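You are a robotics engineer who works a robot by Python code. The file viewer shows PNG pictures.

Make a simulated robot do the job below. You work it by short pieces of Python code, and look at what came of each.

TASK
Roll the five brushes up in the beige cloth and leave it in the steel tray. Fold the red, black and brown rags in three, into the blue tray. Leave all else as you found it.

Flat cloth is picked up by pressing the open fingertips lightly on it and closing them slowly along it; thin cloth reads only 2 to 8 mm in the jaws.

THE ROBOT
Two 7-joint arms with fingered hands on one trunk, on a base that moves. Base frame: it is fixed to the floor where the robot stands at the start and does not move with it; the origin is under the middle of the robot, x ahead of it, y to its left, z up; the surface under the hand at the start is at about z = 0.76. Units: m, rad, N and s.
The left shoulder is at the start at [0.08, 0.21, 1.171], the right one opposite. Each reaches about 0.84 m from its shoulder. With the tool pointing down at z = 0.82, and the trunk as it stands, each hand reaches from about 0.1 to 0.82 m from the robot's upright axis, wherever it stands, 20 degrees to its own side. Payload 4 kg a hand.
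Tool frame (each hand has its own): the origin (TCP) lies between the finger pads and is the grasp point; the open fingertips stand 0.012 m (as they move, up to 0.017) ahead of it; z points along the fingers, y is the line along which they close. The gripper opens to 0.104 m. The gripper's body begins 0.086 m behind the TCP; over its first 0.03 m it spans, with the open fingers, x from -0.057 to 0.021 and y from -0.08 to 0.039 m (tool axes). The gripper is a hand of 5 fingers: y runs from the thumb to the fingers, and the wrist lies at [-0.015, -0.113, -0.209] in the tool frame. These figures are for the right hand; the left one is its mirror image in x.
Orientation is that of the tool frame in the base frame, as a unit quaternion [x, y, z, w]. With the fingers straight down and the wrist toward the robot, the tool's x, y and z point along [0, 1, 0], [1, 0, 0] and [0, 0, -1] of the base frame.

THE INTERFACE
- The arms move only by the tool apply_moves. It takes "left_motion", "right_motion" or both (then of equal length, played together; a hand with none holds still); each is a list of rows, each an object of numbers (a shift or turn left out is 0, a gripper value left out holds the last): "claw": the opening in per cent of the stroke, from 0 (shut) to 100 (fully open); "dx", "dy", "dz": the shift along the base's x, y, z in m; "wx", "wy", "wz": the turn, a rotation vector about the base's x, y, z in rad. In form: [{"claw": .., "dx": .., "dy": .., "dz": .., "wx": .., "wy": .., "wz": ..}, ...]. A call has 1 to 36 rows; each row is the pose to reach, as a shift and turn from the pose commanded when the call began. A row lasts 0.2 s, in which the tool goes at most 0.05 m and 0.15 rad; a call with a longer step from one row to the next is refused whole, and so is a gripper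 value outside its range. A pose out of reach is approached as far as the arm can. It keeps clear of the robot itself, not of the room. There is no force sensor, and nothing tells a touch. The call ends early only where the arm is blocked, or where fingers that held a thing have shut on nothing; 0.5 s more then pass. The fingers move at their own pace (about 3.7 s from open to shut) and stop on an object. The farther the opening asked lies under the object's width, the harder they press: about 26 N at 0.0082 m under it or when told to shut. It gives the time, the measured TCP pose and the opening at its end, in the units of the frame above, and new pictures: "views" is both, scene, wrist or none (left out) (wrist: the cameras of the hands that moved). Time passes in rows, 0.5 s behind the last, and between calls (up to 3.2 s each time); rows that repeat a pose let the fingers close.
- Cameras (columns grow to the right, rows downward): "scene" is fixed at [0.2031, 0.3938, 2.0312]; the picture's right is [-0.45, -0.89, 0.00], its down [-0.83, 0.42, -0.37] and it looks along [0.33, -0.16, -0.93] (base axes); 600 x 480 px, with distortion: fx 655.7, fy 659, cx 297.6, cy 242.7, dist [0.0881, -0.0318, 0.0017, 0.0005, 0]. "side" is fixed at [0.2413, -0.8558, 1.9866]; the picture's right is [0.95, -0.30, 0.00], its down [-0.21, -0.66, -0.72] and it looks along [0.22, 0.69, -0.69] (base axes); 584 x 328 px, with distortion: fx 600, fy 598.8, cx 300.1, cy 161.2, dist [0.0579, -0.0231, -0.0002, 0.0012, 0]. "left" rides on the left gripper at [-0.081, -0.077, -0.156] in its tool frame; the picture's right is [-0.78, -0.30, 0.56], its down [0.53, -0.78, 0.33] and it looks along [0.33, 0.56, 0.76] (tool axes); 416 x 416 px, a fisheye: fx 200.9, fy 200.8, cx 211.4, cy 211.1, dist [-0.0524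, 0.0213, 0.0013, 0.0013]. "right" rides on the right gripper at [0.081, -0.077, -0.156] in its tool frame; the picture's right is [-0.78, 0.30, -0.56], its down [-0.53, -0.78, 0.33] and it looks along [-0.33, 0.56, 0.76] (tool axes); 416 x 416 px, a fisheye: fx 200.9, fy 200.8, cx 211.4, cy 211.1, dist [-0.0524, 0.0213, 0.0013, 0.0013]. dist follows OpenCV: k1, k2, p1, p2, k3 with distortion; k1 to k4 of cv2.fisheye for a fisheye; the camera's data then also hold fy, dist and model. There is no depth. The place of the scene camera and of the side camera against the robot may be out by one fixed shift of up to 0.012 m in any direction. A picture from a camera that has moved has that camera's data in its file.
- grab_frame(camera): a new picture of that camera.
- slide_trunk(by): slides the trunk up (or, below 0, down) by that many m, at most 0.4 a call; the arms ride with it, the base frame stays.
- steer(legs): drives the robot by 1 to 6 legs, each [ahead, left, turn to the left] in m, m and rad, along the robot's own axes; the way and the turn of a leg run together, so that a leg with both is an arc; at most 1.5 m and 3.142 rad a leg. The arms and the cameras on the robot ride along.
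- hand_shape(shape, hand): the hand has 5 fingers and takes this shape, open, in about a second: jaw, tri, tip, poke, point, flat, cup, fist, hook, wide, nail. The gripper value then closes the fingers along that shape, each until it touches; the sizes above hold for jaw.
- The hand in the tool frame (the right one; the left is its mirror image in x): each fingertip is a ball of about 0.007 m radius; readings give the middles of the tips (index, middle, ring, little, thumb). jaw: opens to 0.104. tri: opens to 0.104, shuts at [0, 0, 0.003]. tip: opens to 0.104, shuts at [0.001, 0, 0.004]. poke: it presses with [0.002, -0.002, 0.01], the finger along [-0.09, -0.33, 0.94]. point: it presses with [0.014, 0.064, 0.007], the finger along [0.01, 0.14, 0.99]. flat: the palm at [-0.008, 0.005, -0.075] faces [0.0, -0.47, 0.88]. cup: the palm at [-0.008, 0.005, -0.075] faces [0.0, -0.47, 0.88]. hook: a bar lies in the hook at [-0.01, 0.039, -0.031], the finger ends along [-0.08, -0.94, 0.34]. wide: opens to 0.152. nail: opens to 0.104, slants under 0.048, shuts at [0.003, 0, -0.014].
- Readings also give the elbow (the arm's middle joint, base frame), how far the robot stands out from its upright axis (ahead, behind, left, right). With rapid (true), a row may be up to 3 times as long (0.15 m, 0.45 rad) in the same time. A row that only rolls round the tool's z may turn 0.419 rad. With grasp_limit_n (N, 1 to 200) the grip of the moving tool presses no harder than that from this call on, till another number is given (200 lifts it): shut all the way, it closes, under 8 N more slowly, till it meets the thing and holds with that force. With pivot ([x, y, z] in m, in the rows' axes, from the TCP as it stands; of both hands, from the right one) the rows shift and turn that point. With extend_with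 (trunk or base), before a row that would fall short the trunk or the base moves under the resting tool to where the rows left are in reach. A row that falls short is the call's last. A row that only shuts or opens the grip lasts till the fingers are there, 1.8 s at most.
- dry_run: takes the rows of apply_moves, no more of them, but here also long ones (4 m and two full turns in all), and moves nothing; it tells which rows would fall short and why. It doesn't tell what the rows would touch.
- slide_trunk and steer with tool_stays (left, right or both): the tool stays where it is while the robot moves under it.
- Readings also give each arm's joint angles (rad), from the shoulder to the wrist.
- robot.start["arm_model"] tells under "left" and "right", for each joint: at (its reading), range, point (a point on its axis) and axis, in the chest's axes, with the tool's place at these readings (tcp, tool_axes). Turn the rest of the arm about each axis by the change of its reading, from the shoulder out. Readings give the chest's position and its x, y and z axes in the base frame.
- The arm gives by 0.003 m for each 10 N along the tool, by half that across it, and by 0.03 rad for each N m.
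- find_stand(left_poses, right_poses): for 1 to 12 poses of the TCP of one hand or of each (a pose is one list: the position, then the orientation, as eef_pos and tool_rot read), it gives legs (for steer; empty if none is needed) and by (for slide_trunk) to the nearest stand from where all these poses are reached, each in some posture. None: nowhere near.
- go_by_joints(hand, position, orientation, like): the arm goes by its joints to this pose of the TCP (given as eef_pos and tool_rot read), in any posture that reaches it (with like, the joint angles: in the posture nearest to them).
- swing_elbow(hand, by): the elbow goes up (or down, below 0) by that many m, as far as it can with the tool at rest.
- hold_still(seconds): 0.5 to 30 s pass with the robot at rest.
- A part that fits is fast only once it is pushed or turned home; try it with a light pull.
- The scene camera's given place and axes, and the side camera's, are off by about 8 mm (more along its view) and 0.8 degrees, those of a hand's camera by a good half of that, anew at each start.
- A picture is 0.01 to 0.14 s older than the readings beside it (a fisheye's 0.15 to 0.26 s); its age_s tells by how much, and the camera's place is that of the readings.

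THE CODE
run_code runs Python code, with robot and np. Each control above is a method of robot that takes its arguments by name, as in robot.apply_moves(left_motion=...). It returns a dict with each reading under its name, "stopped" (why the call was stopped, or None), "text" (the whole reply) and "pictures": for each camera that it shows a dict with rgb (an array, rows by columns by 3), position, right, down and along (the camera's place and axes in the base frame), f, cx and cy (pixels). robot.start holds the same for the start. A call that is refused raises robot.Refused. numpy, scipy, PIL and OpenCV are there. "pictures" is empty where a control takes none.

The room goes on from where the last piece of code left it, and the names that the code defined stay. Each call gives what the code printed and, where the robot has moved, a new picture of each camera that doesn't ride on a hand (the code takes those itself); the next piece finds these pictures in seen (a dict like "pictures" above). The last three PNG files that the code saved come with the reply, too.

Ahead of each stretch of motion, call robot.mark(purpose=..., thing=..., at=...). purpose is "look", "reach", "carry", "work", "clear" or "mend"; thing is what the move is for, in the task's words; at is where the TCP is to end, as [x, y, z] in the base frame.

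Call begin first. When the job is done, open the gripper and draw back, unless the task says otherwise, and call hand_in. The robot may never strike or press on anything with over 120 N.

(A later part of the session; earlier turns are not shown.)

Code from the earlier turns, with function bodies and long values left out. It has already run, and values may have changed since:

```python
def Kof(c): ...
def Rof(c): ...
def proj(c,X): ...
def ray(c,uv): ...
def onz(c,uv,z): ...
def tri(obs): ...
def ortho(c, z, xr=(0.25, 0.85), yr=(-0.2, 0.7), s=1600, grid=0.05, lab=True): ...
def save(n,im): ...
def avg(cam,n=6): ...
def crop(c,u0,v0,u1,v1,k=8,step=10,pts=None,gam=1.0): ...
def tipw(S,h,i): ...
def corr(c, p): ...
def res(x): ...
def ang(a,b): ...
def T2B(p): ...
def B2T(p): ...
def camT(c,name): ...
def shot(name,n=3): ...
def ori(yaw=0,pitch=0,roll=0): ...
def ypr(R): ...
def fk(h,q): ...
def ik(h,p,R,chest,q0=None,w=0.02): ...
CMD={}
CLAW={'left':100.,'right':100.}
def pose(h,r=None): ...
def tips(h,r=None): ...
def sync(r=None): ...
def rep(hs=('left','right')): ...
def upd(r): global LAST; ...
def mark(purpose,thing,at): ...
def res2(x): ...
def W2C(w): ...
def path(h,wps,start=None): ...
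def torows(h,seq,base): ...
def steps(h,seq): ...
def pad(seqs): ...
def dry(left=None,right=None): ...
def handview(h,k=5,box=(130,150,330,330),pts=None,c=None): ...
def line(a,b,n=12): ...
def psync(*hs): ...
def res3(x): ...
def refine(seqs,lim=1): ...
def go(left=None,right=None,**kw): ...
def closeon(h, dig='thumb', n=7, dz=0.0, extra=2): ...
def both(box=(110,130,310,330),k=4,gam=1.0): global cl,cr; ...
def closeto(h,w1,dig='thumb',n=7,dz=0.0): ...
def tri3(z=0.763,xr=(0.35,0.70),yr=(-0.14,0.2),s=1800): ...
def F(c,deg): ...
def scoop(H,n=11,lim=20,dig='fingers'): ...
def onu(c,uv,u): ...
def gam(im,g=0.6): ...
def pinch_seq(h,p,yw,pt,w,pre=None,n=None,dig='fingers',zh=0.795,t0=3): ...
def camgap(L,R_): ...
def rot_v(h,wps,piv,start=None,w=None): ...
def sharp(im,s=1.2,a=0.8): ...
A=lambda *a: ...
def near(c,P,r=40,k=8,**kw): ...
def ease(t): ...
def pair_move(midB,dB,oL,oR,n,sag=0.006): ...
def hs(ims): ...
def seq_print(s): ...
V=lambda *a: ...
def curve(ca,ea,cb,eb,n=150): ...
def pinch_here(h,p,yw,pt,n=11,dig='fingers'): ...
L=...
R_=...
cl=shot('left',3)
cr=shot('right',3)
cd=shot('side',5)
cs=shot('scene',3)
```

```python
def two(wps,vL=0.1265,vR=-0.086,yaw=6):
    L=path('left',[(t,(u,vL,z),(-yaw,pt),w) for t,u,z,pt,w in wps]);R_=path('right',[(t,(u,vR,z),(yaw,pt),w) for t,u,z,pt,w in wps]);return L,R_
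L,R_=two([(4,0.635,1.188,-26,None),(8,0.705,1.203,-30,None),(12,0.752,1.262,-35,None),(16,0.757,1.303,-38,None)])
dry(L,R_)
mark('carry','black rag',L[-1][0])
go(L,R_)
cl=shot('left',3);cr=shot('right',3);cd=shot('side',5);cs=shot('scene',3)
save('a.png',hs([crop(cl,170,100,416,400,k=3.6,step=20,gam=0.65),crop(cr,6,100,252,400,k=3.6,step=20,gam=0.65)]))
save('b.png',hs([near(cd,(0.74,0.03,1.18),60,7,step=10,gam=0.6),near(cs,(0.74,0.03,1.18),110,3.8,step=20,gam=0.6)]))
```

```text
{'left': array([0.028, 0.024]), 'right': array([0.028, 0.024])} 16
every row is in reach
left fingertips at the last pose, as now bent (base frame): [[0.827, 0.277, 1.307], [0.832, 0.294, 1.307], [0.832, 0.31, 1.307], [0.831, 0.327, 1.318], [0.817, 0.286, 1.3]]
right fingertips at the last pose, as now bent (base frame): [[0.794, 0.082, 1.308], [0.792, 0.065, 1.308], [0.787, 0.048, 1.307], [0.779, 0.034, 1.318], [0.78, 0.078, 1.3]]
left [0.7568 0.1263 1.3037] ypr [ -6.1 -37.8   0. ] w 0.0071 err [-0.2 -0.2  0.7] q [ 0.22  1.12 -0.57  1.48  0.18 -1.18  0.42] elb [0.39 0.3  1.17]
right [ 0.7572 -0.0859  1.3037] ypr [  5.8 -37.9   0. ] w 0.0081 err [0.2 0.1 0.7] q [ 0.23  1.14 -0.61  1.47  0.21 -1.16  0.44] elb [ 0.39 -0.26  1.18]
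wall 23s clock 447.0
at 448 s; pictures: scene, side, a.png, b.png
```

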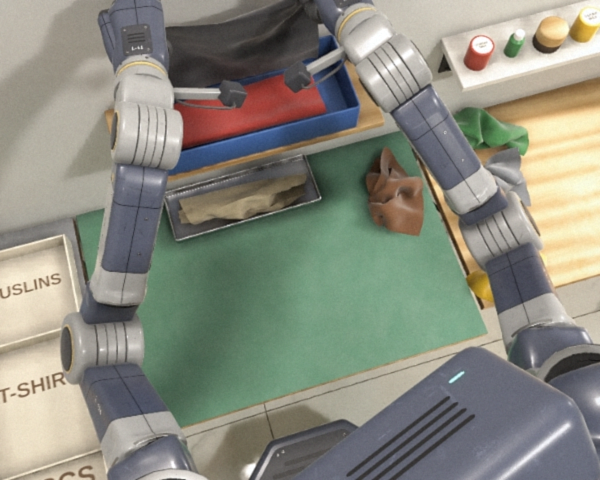

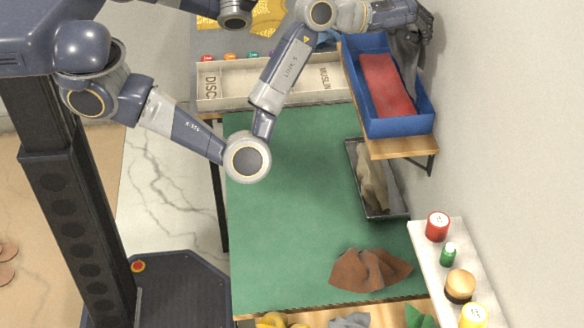

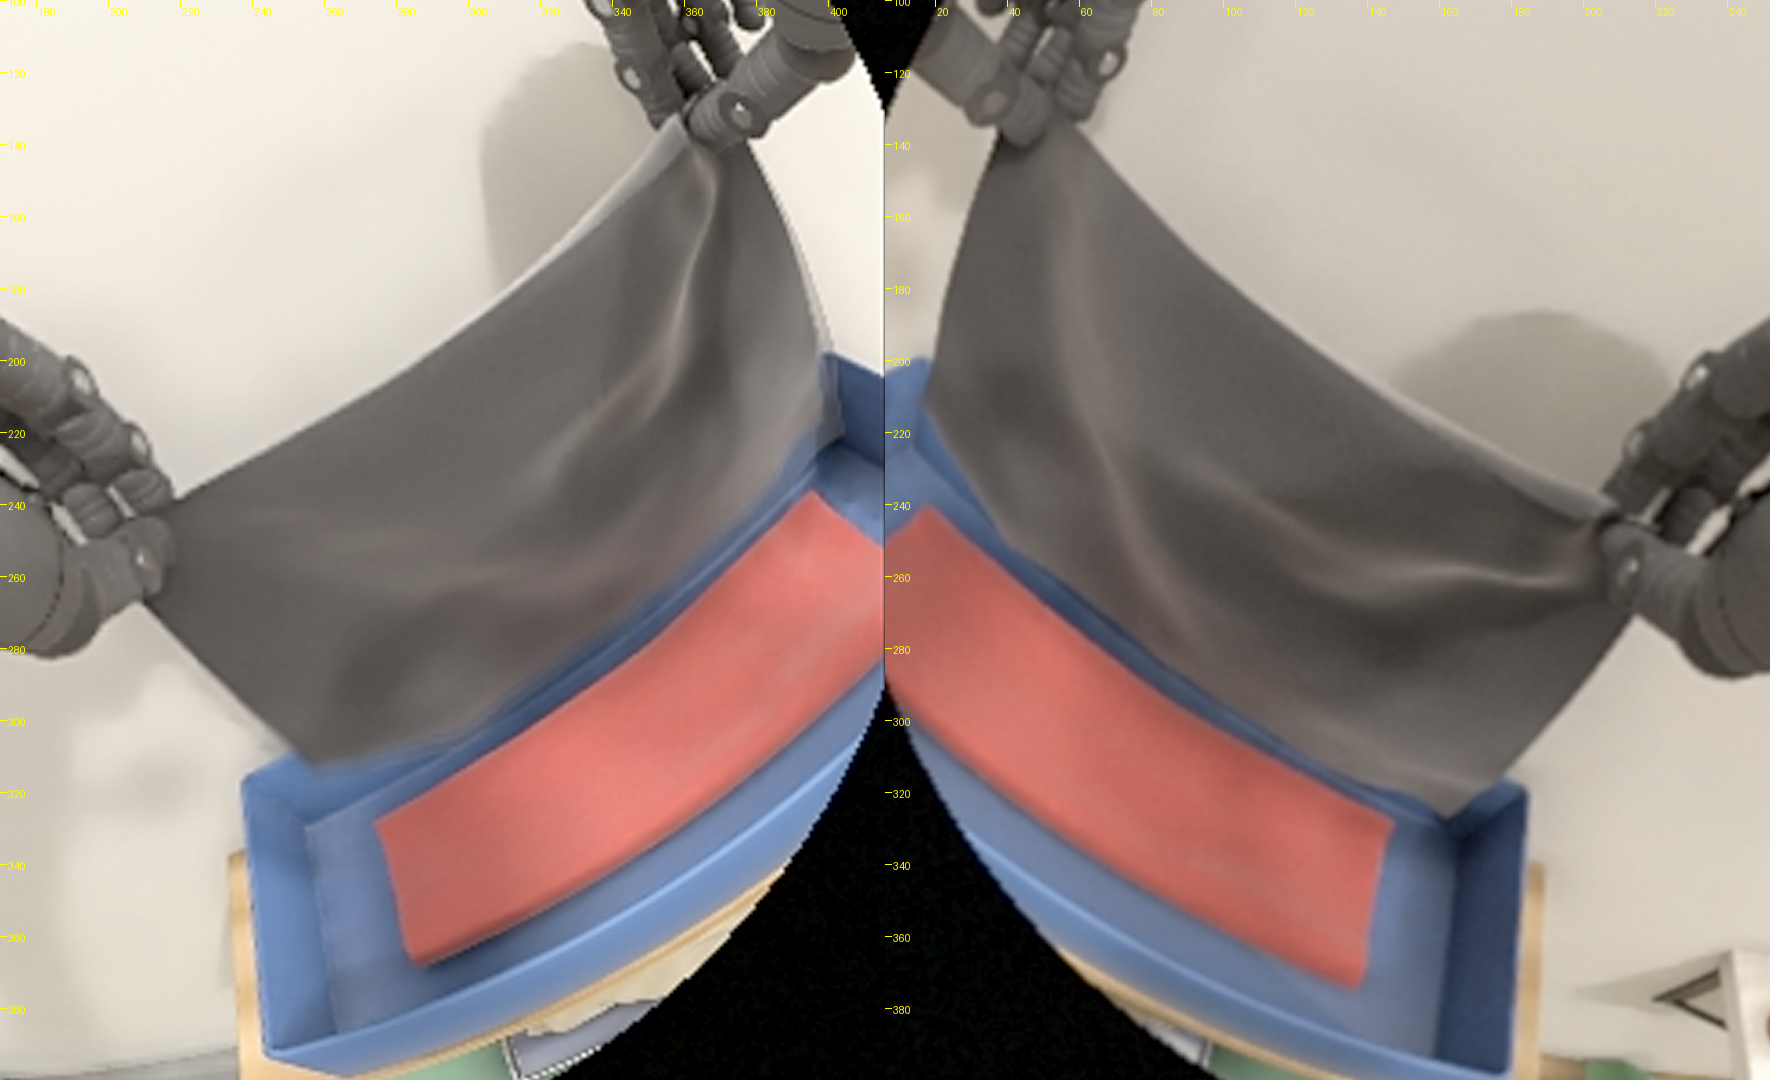

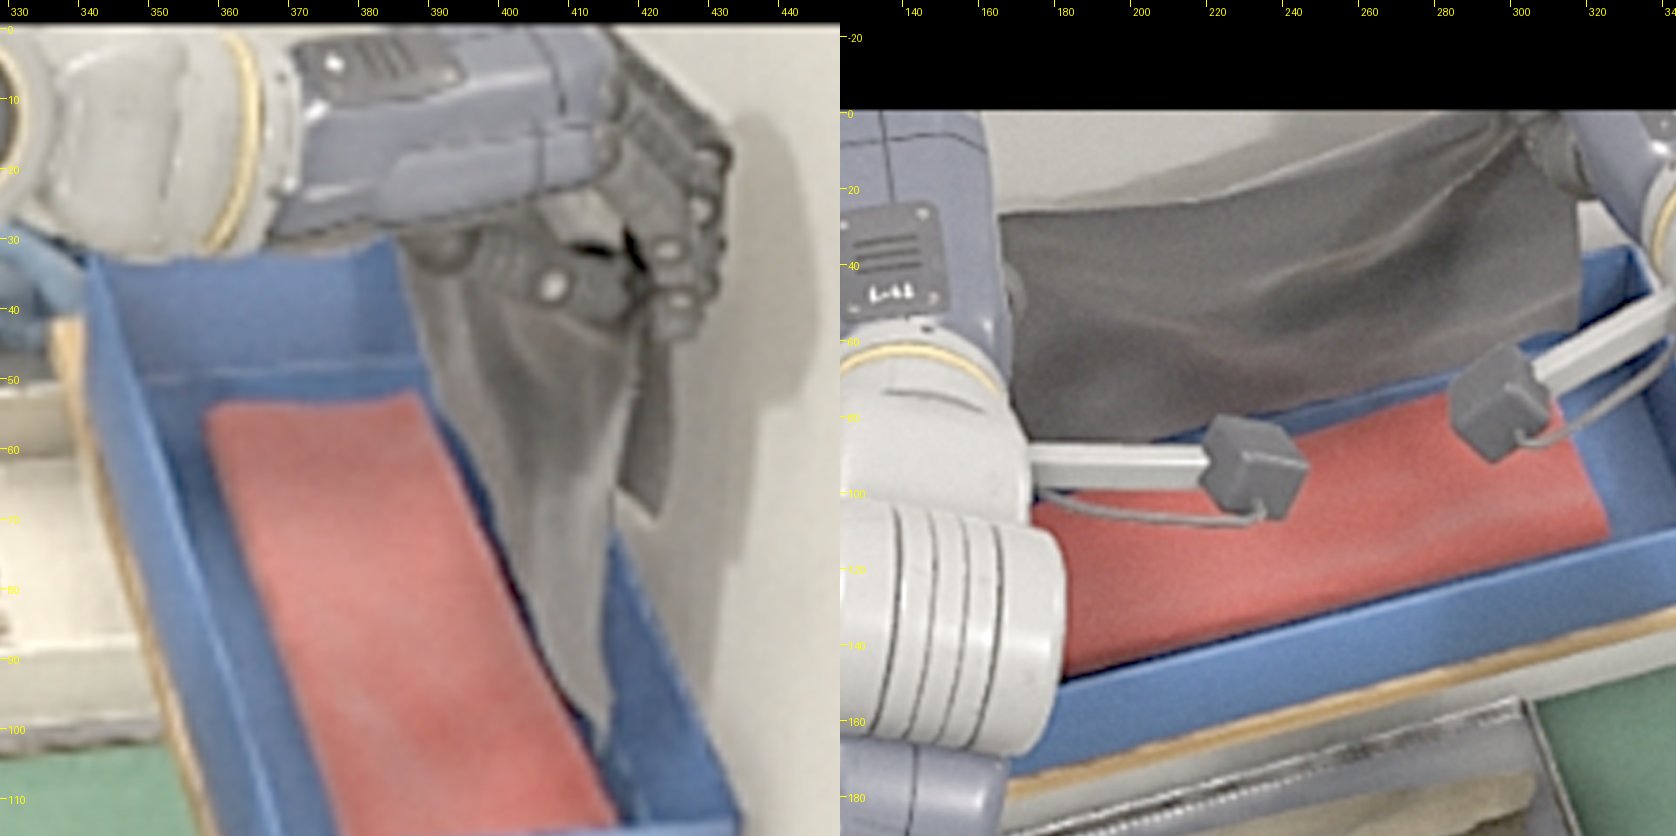

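```python
cl=shot('left',3);cr=shot('right',3);cd=shot('side',3);cs=shot('scene',3)
save('a.png',hs([crop(cl,220,180,416,380,k=4.6,step=20,gam=0.65),crop(cr,6,180,202,380,k=4.6,step=20,gam=0.65)]))
save('b.png',hs([near(cd,(0.74,0.03,1.18),60,7,step=10,gam=0.6),near(cs,(0.74,0.03,1.18),110,3.8,step=20,gam=0.6)]))
```

```text
at 448 s; pictures: a.png, b.png
```

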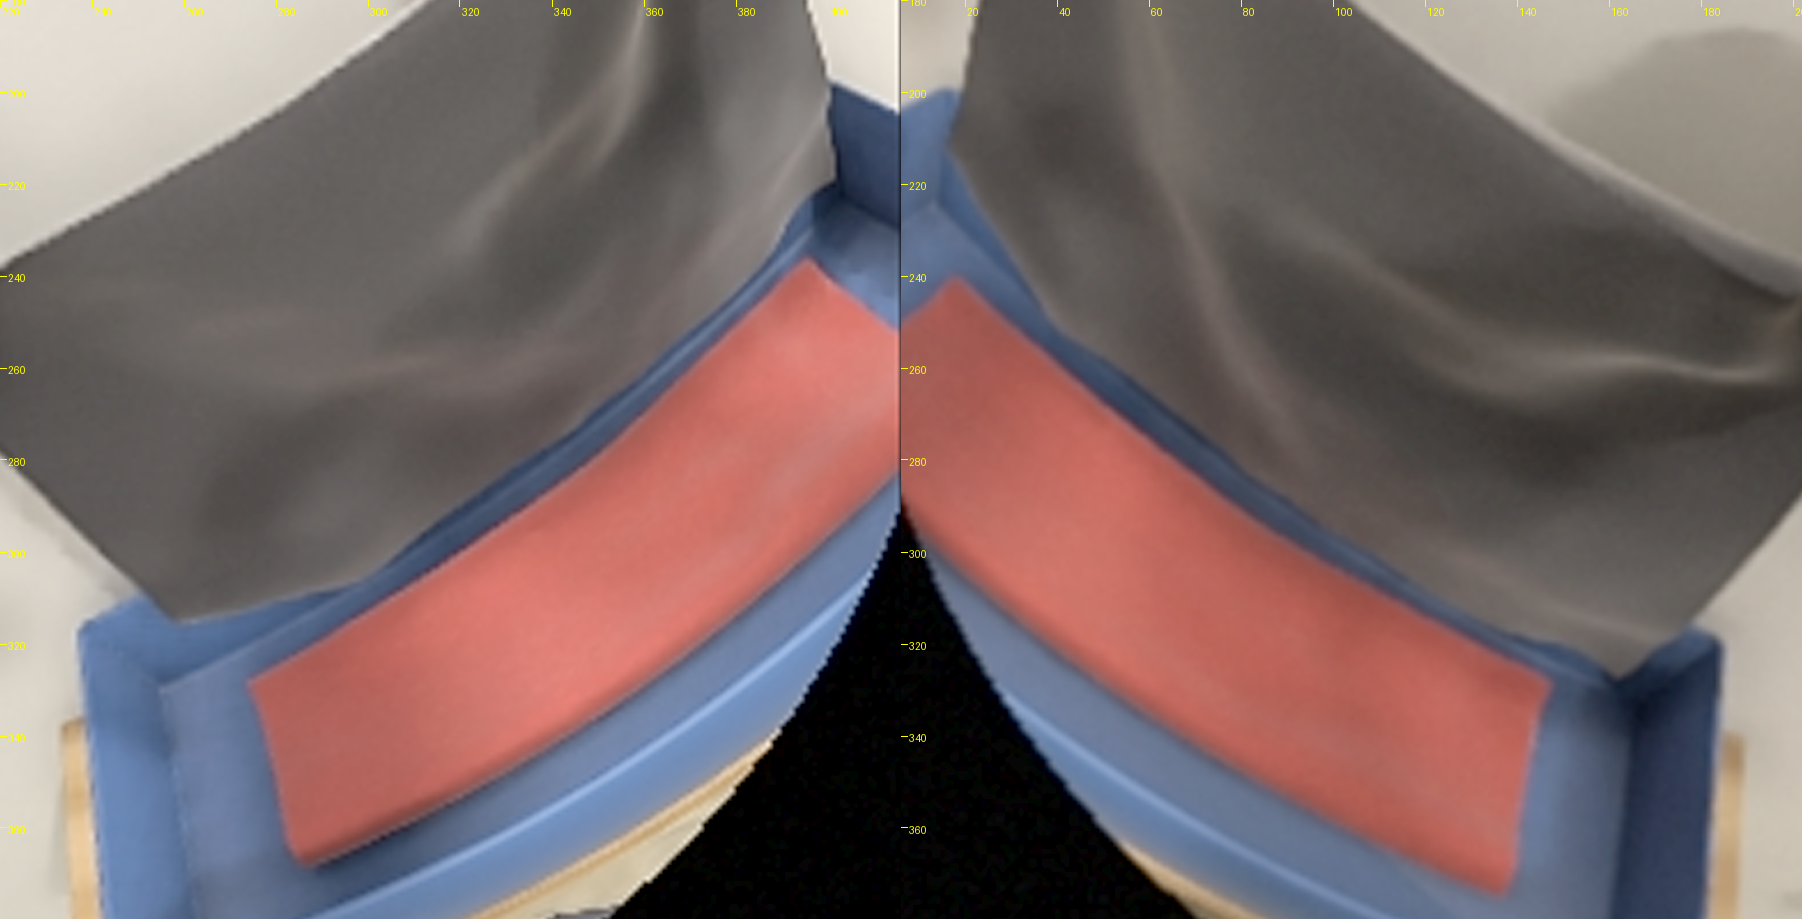

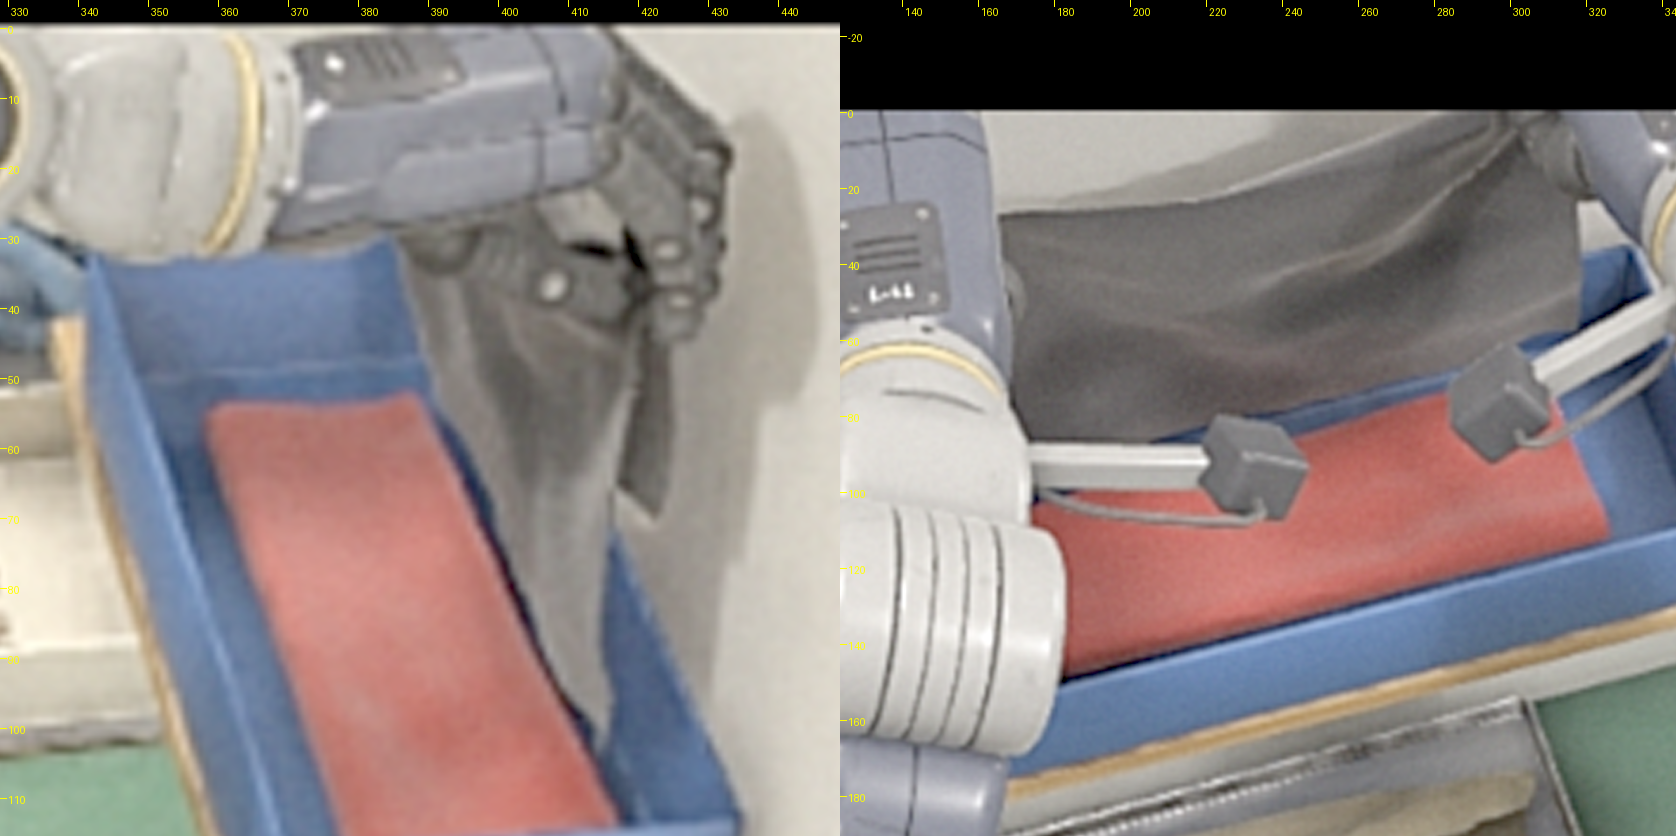

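```python
print('LL',tri([(cl,A(258,314.7)),(cr,A(16.5,212))]))
print('LL2',tri([(cl,A(298,306)),(cr,A(40,251))]))
print('LR',tri([(cl,A(401.7,219)),(cr,A(162,327)),(cd,A(415.3,104))]))
for n,a,b in [('redFL',(274,328.5),(18,240)),('redFR',(395.5,236),(147.5,329))]: print(n,tri([(cl,A(*a)),(cr,A(*b))]))
print('redNL',tri([(cl,A(286,367)),(cd,A(358.5,54.5))]));print('redNR',tri([(cr,A(137.5,374)),(cs,A(326,112))]))
print('flap',tri([(cd,A(422.5,70)),(cs,A(*proj(cs,V(0.765,-0.104,1.23)[None])[0]))]))
X=curve(cs,[(190,86.5),(215,84),(245,77),(275,70),(300,61)],cr,[(40,251),(55,262),(75,279),(100,296),(120,309),(138,319),(150,321),(162,327)])
```

```text
LL (array([0.7565, 0.1417, 1.1798]), [0.001, 0.001])
LL2 (array([0.7706, 0.0951, 1.1339]), [0.0007, 0.0007])
LR (array([ 0.7677, -0.1132,  1.1482]), [0.0026, 0.0012, 0.0018])
redFL (array([0.7755, 0.1508, 1.1035]), [0.0014, 0.0014])
redFR (array([ 0.7871, -0.1104,  1.0975]), [0.0005, 0.0005])
redNL (array([0.6946, 0.1443, 1.1098]), [0.0016, 0.0016])
redNR (array([ 0.7023, -0.1132,  1.0886]), [0.0005, 0.0005])
flap (array([ 0.7717, -0.1043,  1.2295]), [0.005, 0.005])
(190, 86.5) [138.9 319.1] [0.2271 0.1167 1.8981] [0.0002, 0.0002]
(215, 84) [ 54.8 261.9] [0.7553 0.0574 1.1609] [0.0, 0.0]
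(245, 77) [ 54.1 261.3] [0.6806 0.0221 1.2645] [0.0, 0.0]
(275, 70) [ 49.2 257.7] [ 0.6208 -0.0058  1.3473] [0.0, 0.0]
(300, 61) [130.  314.6] [0.3097 0.0626 1.7833] [0.0, 0.0]
at 448 s; pictures: none, as the robot has not moved
```

```python
L,R_=two([(3,0.761,1.271,-36,None),(9,0.697,1.209,-30,None),(13,0.672,1.196,-27,None)])
mark('work','black rag',L[-1][0])
go(L,R_)
cl=shot('left',3);cr=shot('right',3);cd=shot('side',3);cs=shot('scene',3)
save('a.png',hs([crop(cl,170,70,416,340,k=3.6,step=20,gam=0.65),crop(cr,6,70,252,340,k=3.6,step=20,gam=0.65)]))
save('b.png',hs([near(cd,(0.72,0.03,1.15),60,7,step=10,gam=0.6),near(cs,(0.72,0.03,1.15),110,3.8,step=20,gam=0.6)]))
```

```text
left [0.6707 0.1267 1.197 ] ypr [ -6.1 -26.7   0.2] w 0.0071 err [-1.3  0.2  1. ] q [ 0.3   0.85 -0.66  1.78  0.14 -1.39  0.44] elb [0.34 0.31 1.11]
right [ 0.6723 -0.0858  1.1966] ypr [  5.6 -26.8   0.1] w 0.0077 err [0.3 0.2 0.6] q [ 0.31  0.86 -0.69  1.77  0.16 -1.36  0.46] elb [ 0.33 -0.27  1.11]
wall 20s clock 450.8
at 451 s; pictures: scene, side, a.png, b.png
```

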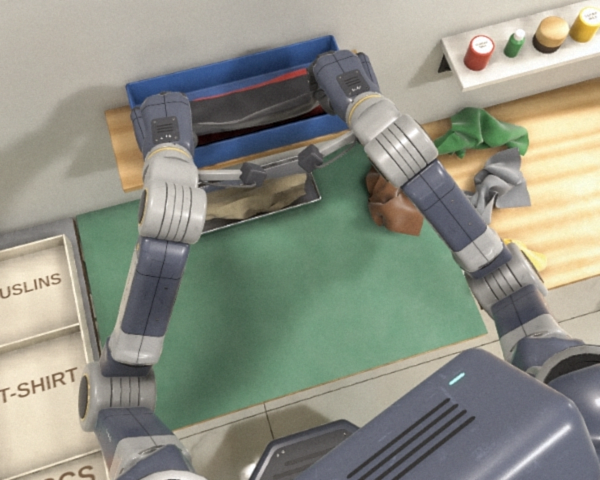

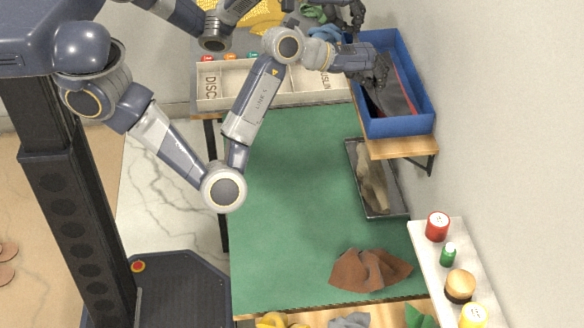

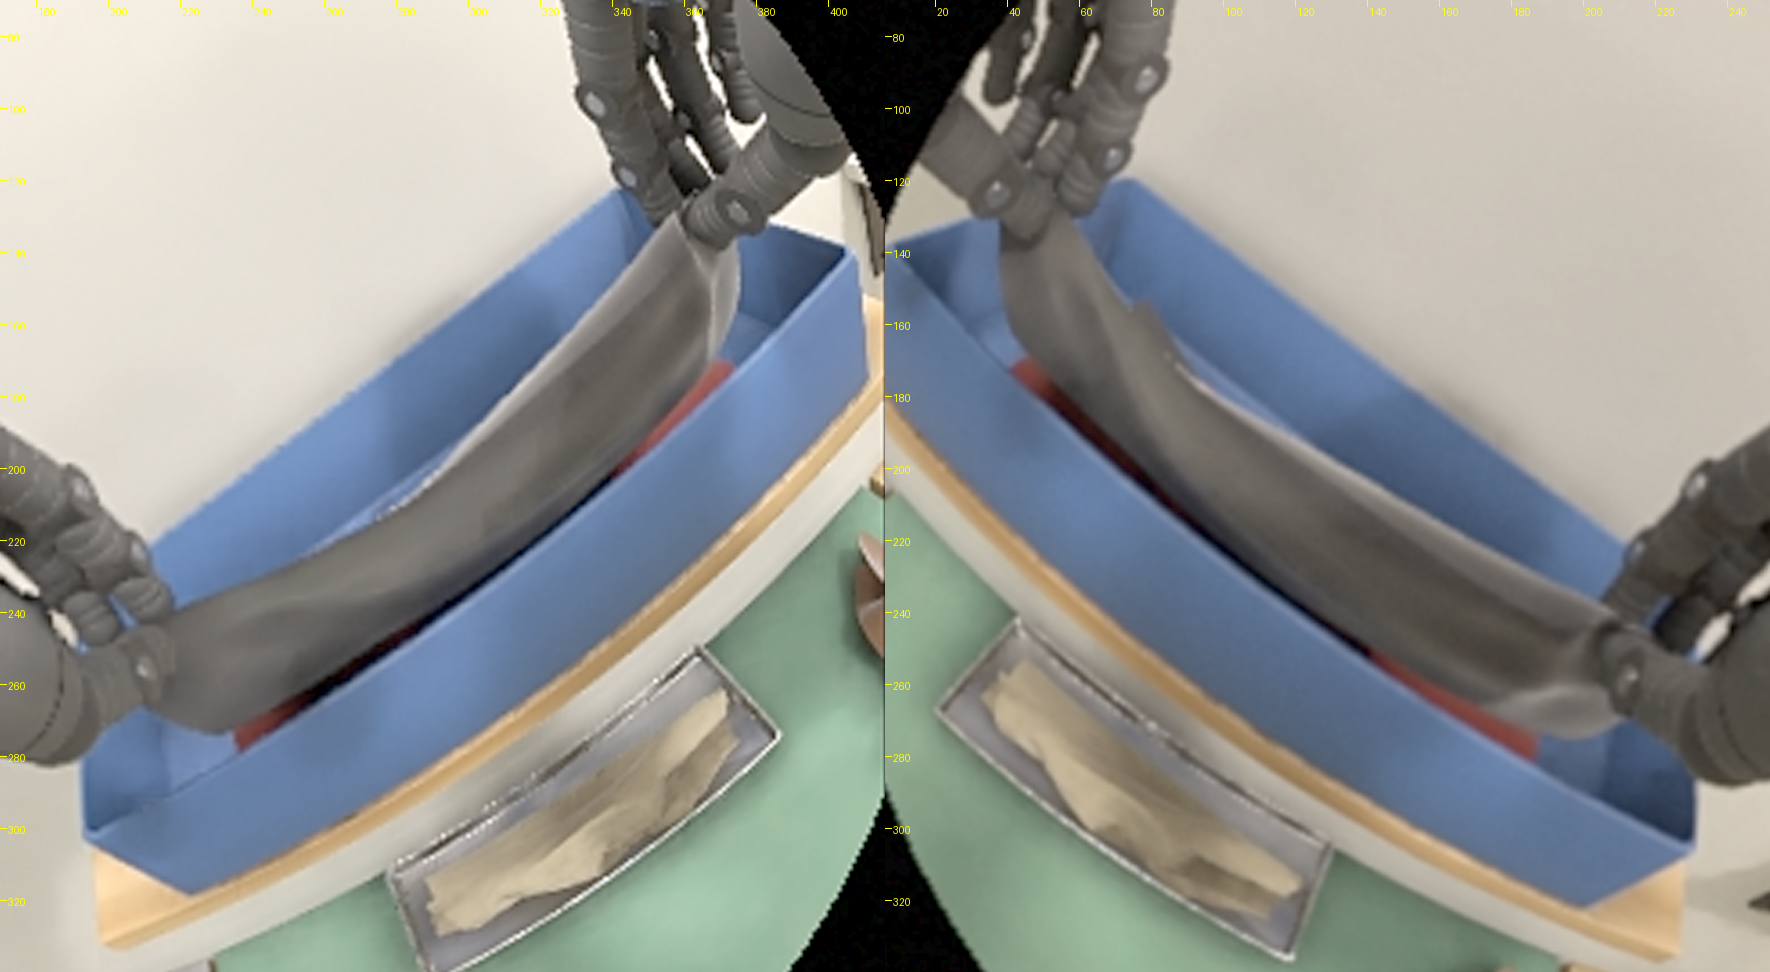

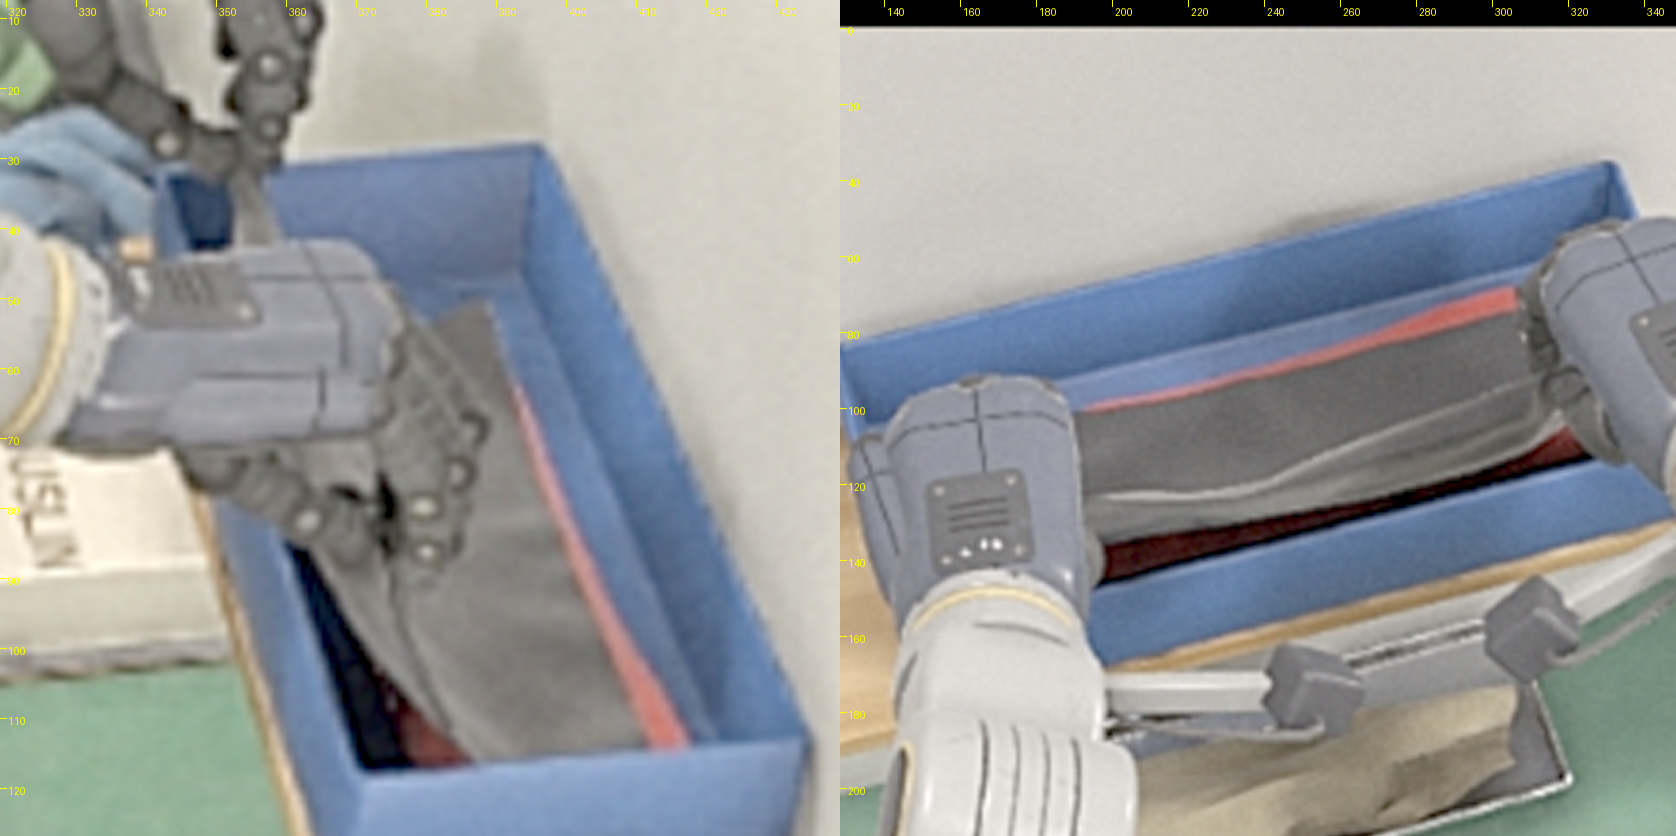

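```python
L,R_=two([(4,0.698,1.181,-27,None),(8,0.736,1.153,-27,None),(12,0.757,1.130,-26,None)])
mark('work','black rag',L[-1][0])
go(L,R_)
cl=shot('left',3);cr=shot('right',3);cd=shot('side',3);cs=shot('scene',3)
save('a.png',hs([crop(cl,170,90,416,360,k=3.6,step=20,gam=0.65),crop(cr,6,90,252,360,k=3.6,step=20,gam=0.65)]))
save('b.png',hs([near(cd,(0.72,0.03,1.15),60,7,step=10,gam=0.6),near(cs,(0.72,0.03,1.15),110,3.8,step=20,gam=0.6)]))
```

```text
left [0.7566 0.1266 1.1307] ypr [ -6.1 -26.2   0.2] w 0.0071 err [-0.4  0.1  0.7] q [ 0.24  0.86 -0.65  1.4   0.12 -1.04  0.41] elb [0.34 0.3  1.11]
right [ 0.7571 -0.0855  1.1316] ypr [  5.6 -26.3   0.4] w 0.0077 err [0.1 0.5 1.6] q [ 0.26  0.88 -0.7   1.38  0.16 -1.02  0.44] elb [ 0.34 -0.26  1.12]
wall 16s clock 453.5
at 454 s; pictures: scene, side, a.png, b.png
```

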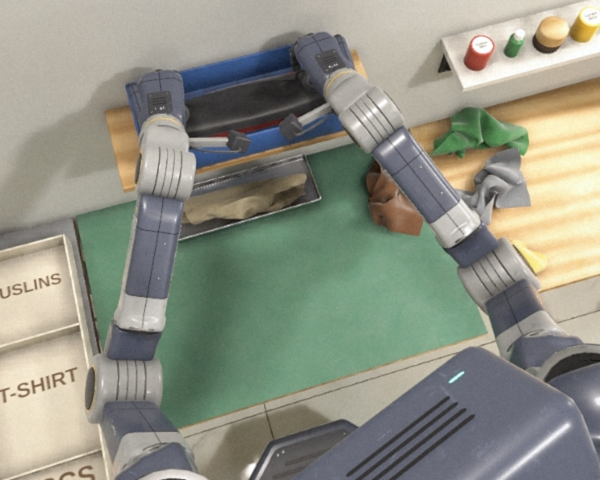

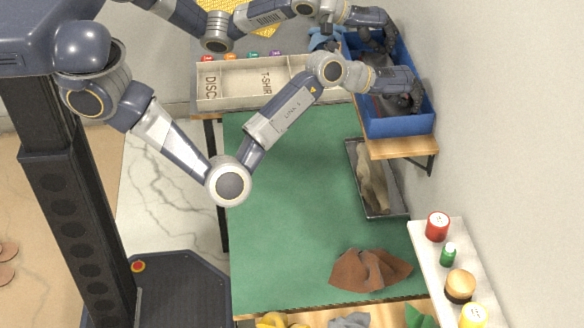

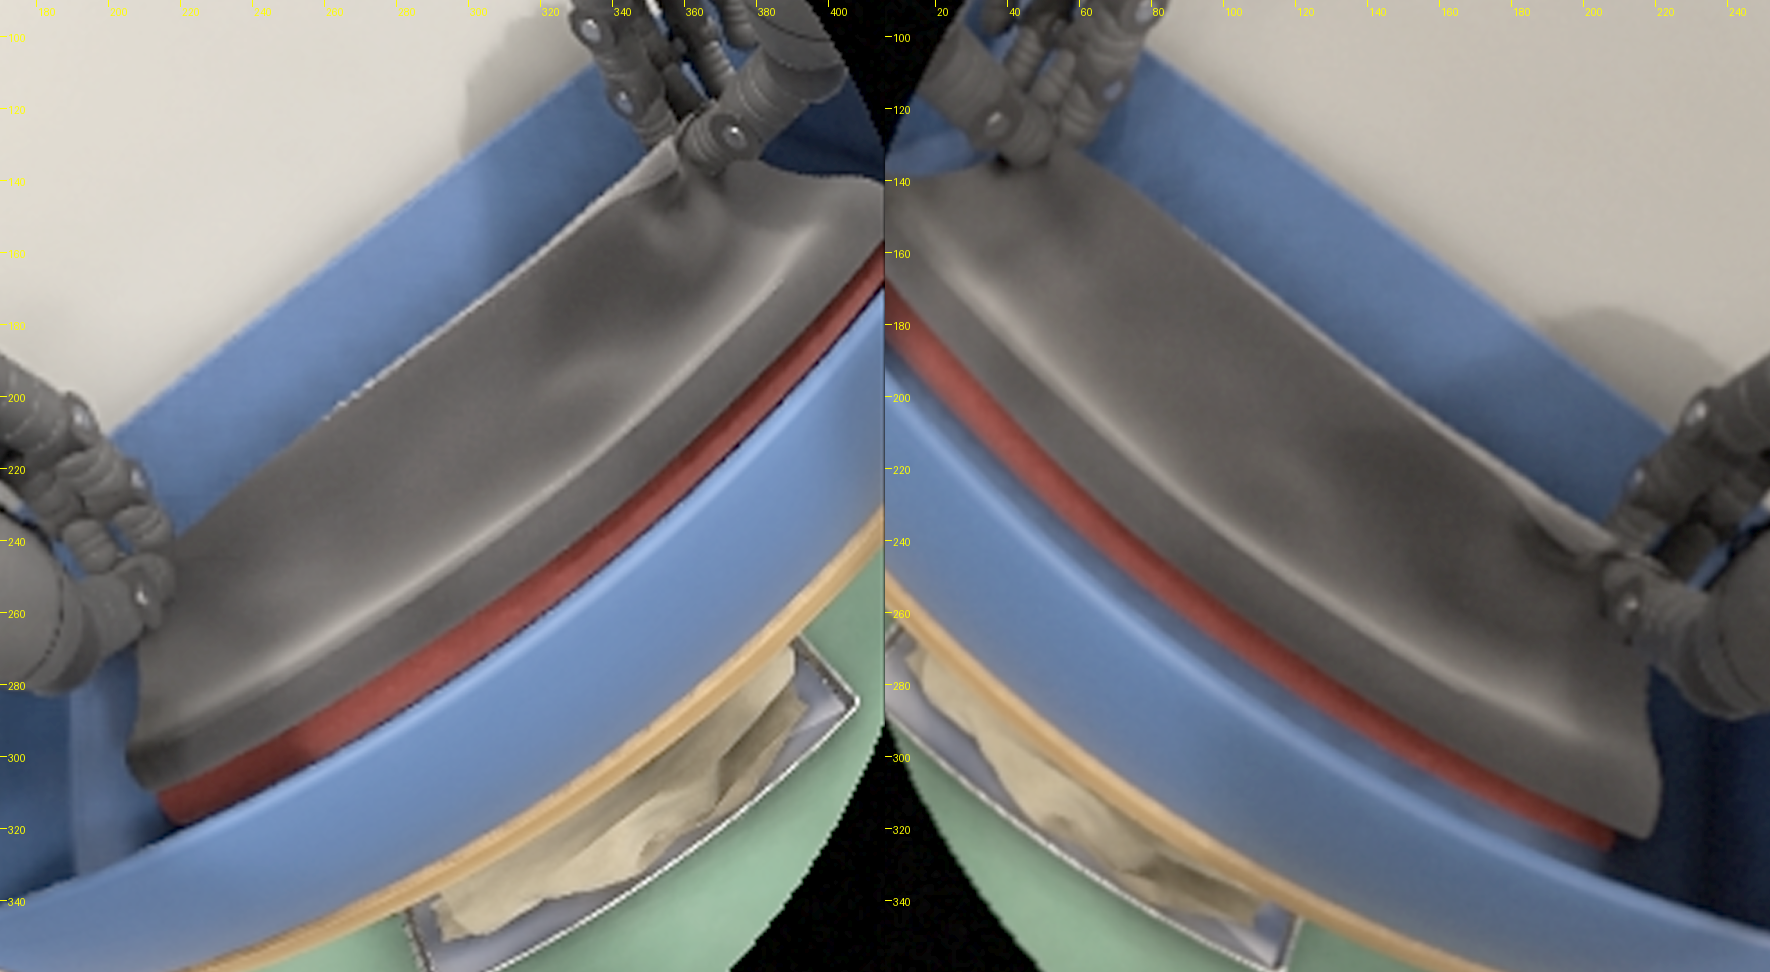

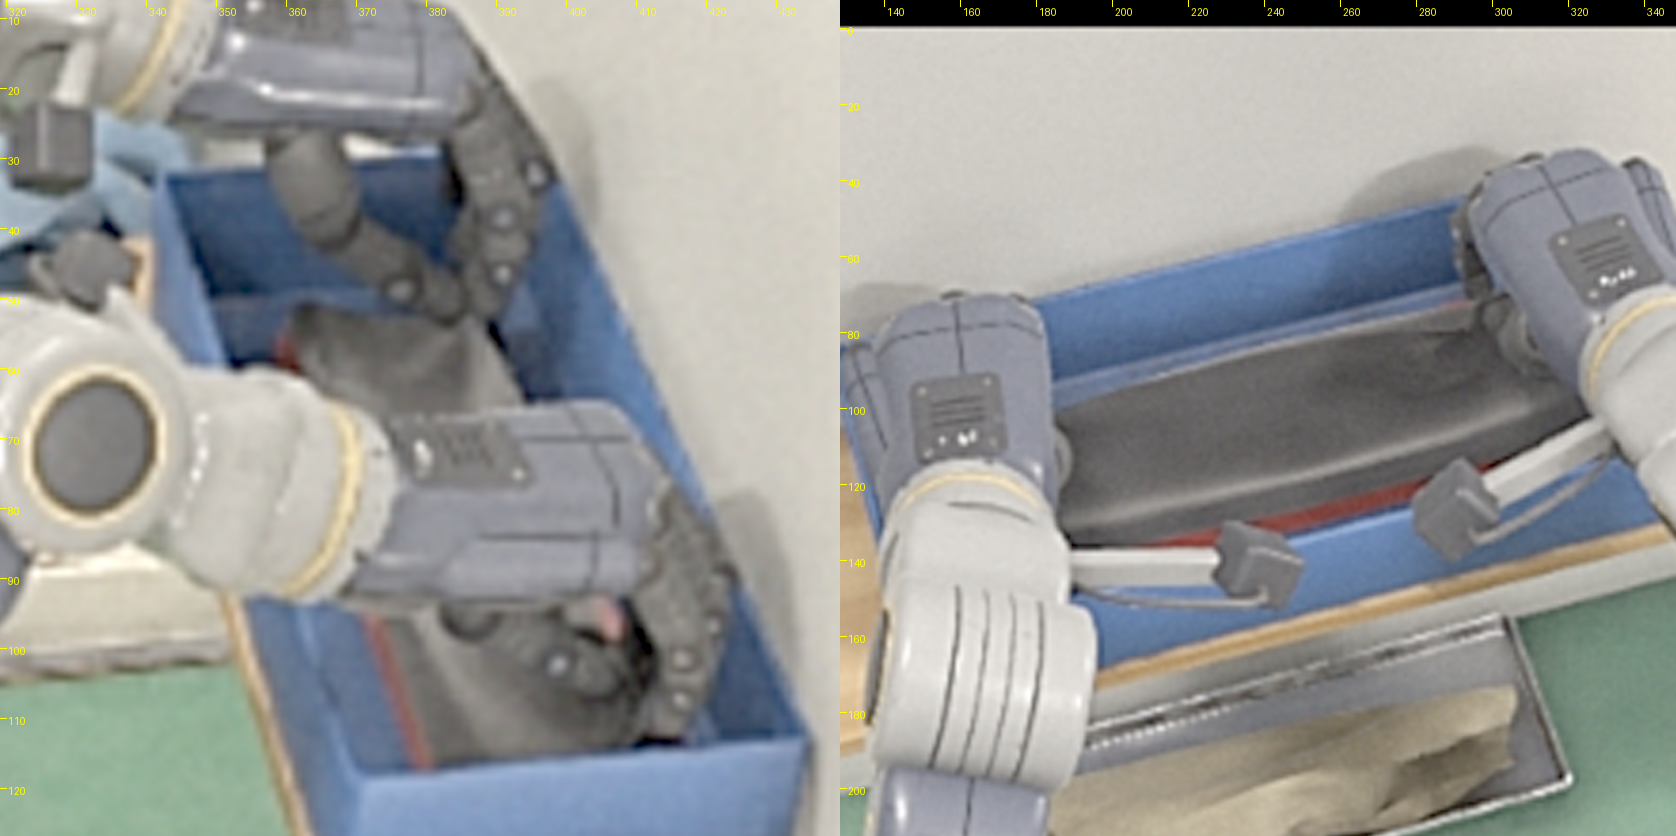

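```python
L=path('left',[(3,(0.756,0.1265,1.130),None,0.021),(6,(0.754,0.128,1.162),None,None),(9,(0.733,0.131,1.203),(-6,-25),0.03),(14,(0.62,0.138,1.211),(-6,-24),0.04)])
R_=path('right',[(3,(0.756,-0.086,1.130),None,0.021),(6,(0.754,-0.088,1.162),None,None),(9,(0.733,-0.092,1.203),(6,-25),0.03),(14,(0.61,-0.115,1.205),(6,-24),0.038)])
mark('clear','black rag',L[-1][0])
go(L,R_)
cl=shot('left',5);cr=shot('right',5);cd=shot('side',6);cs=shot('scene',5)
save('a.png',hs([crop(cl,190,110,390,290,k=4.5,step=20,gam=0.65),crop(cr,20,110,220,290,k=4.5,step=20,gam=0.65)]))
save('b.png',hs([near(cd,(0.73,0.02,1.12),55,8,step=10,gam=0.6),near(cs,(0.72,0.03,1.12),110,4,step=20,gam=0.6)]))
save('c.png',hs([near(cd,(0.66,-0.26,0.77),55,8,step=10,gam=0.8),near(cr,(0.66,-0.26,0.77),45,9.8,step=10,gam=0.8)]))
```

```text
left [0.6198 0.1383 1.2123] ypr [ -6.  -24.    0.2] w 0.0381 err [-0.2  0.3  1.3] q [ 0.34  0.85 -0.65  1.95  0.19 -1.59  0.44] elb [0.34 0.31 1.11]
right [ 0.6103 -0.1145  1.2056] ypr [  5.7 -24.    0.1] w 0.0366 err [0.3 0.5 0.6] q [ 0.42  0.82 -0.68  1.99  0.24 -1.56  0.41] elb [ 0.32 -0.28  1.1 ]
wall 12s clock 457.6
at 458 s; pictures: scene, side, a.png, b.png, c.png
```

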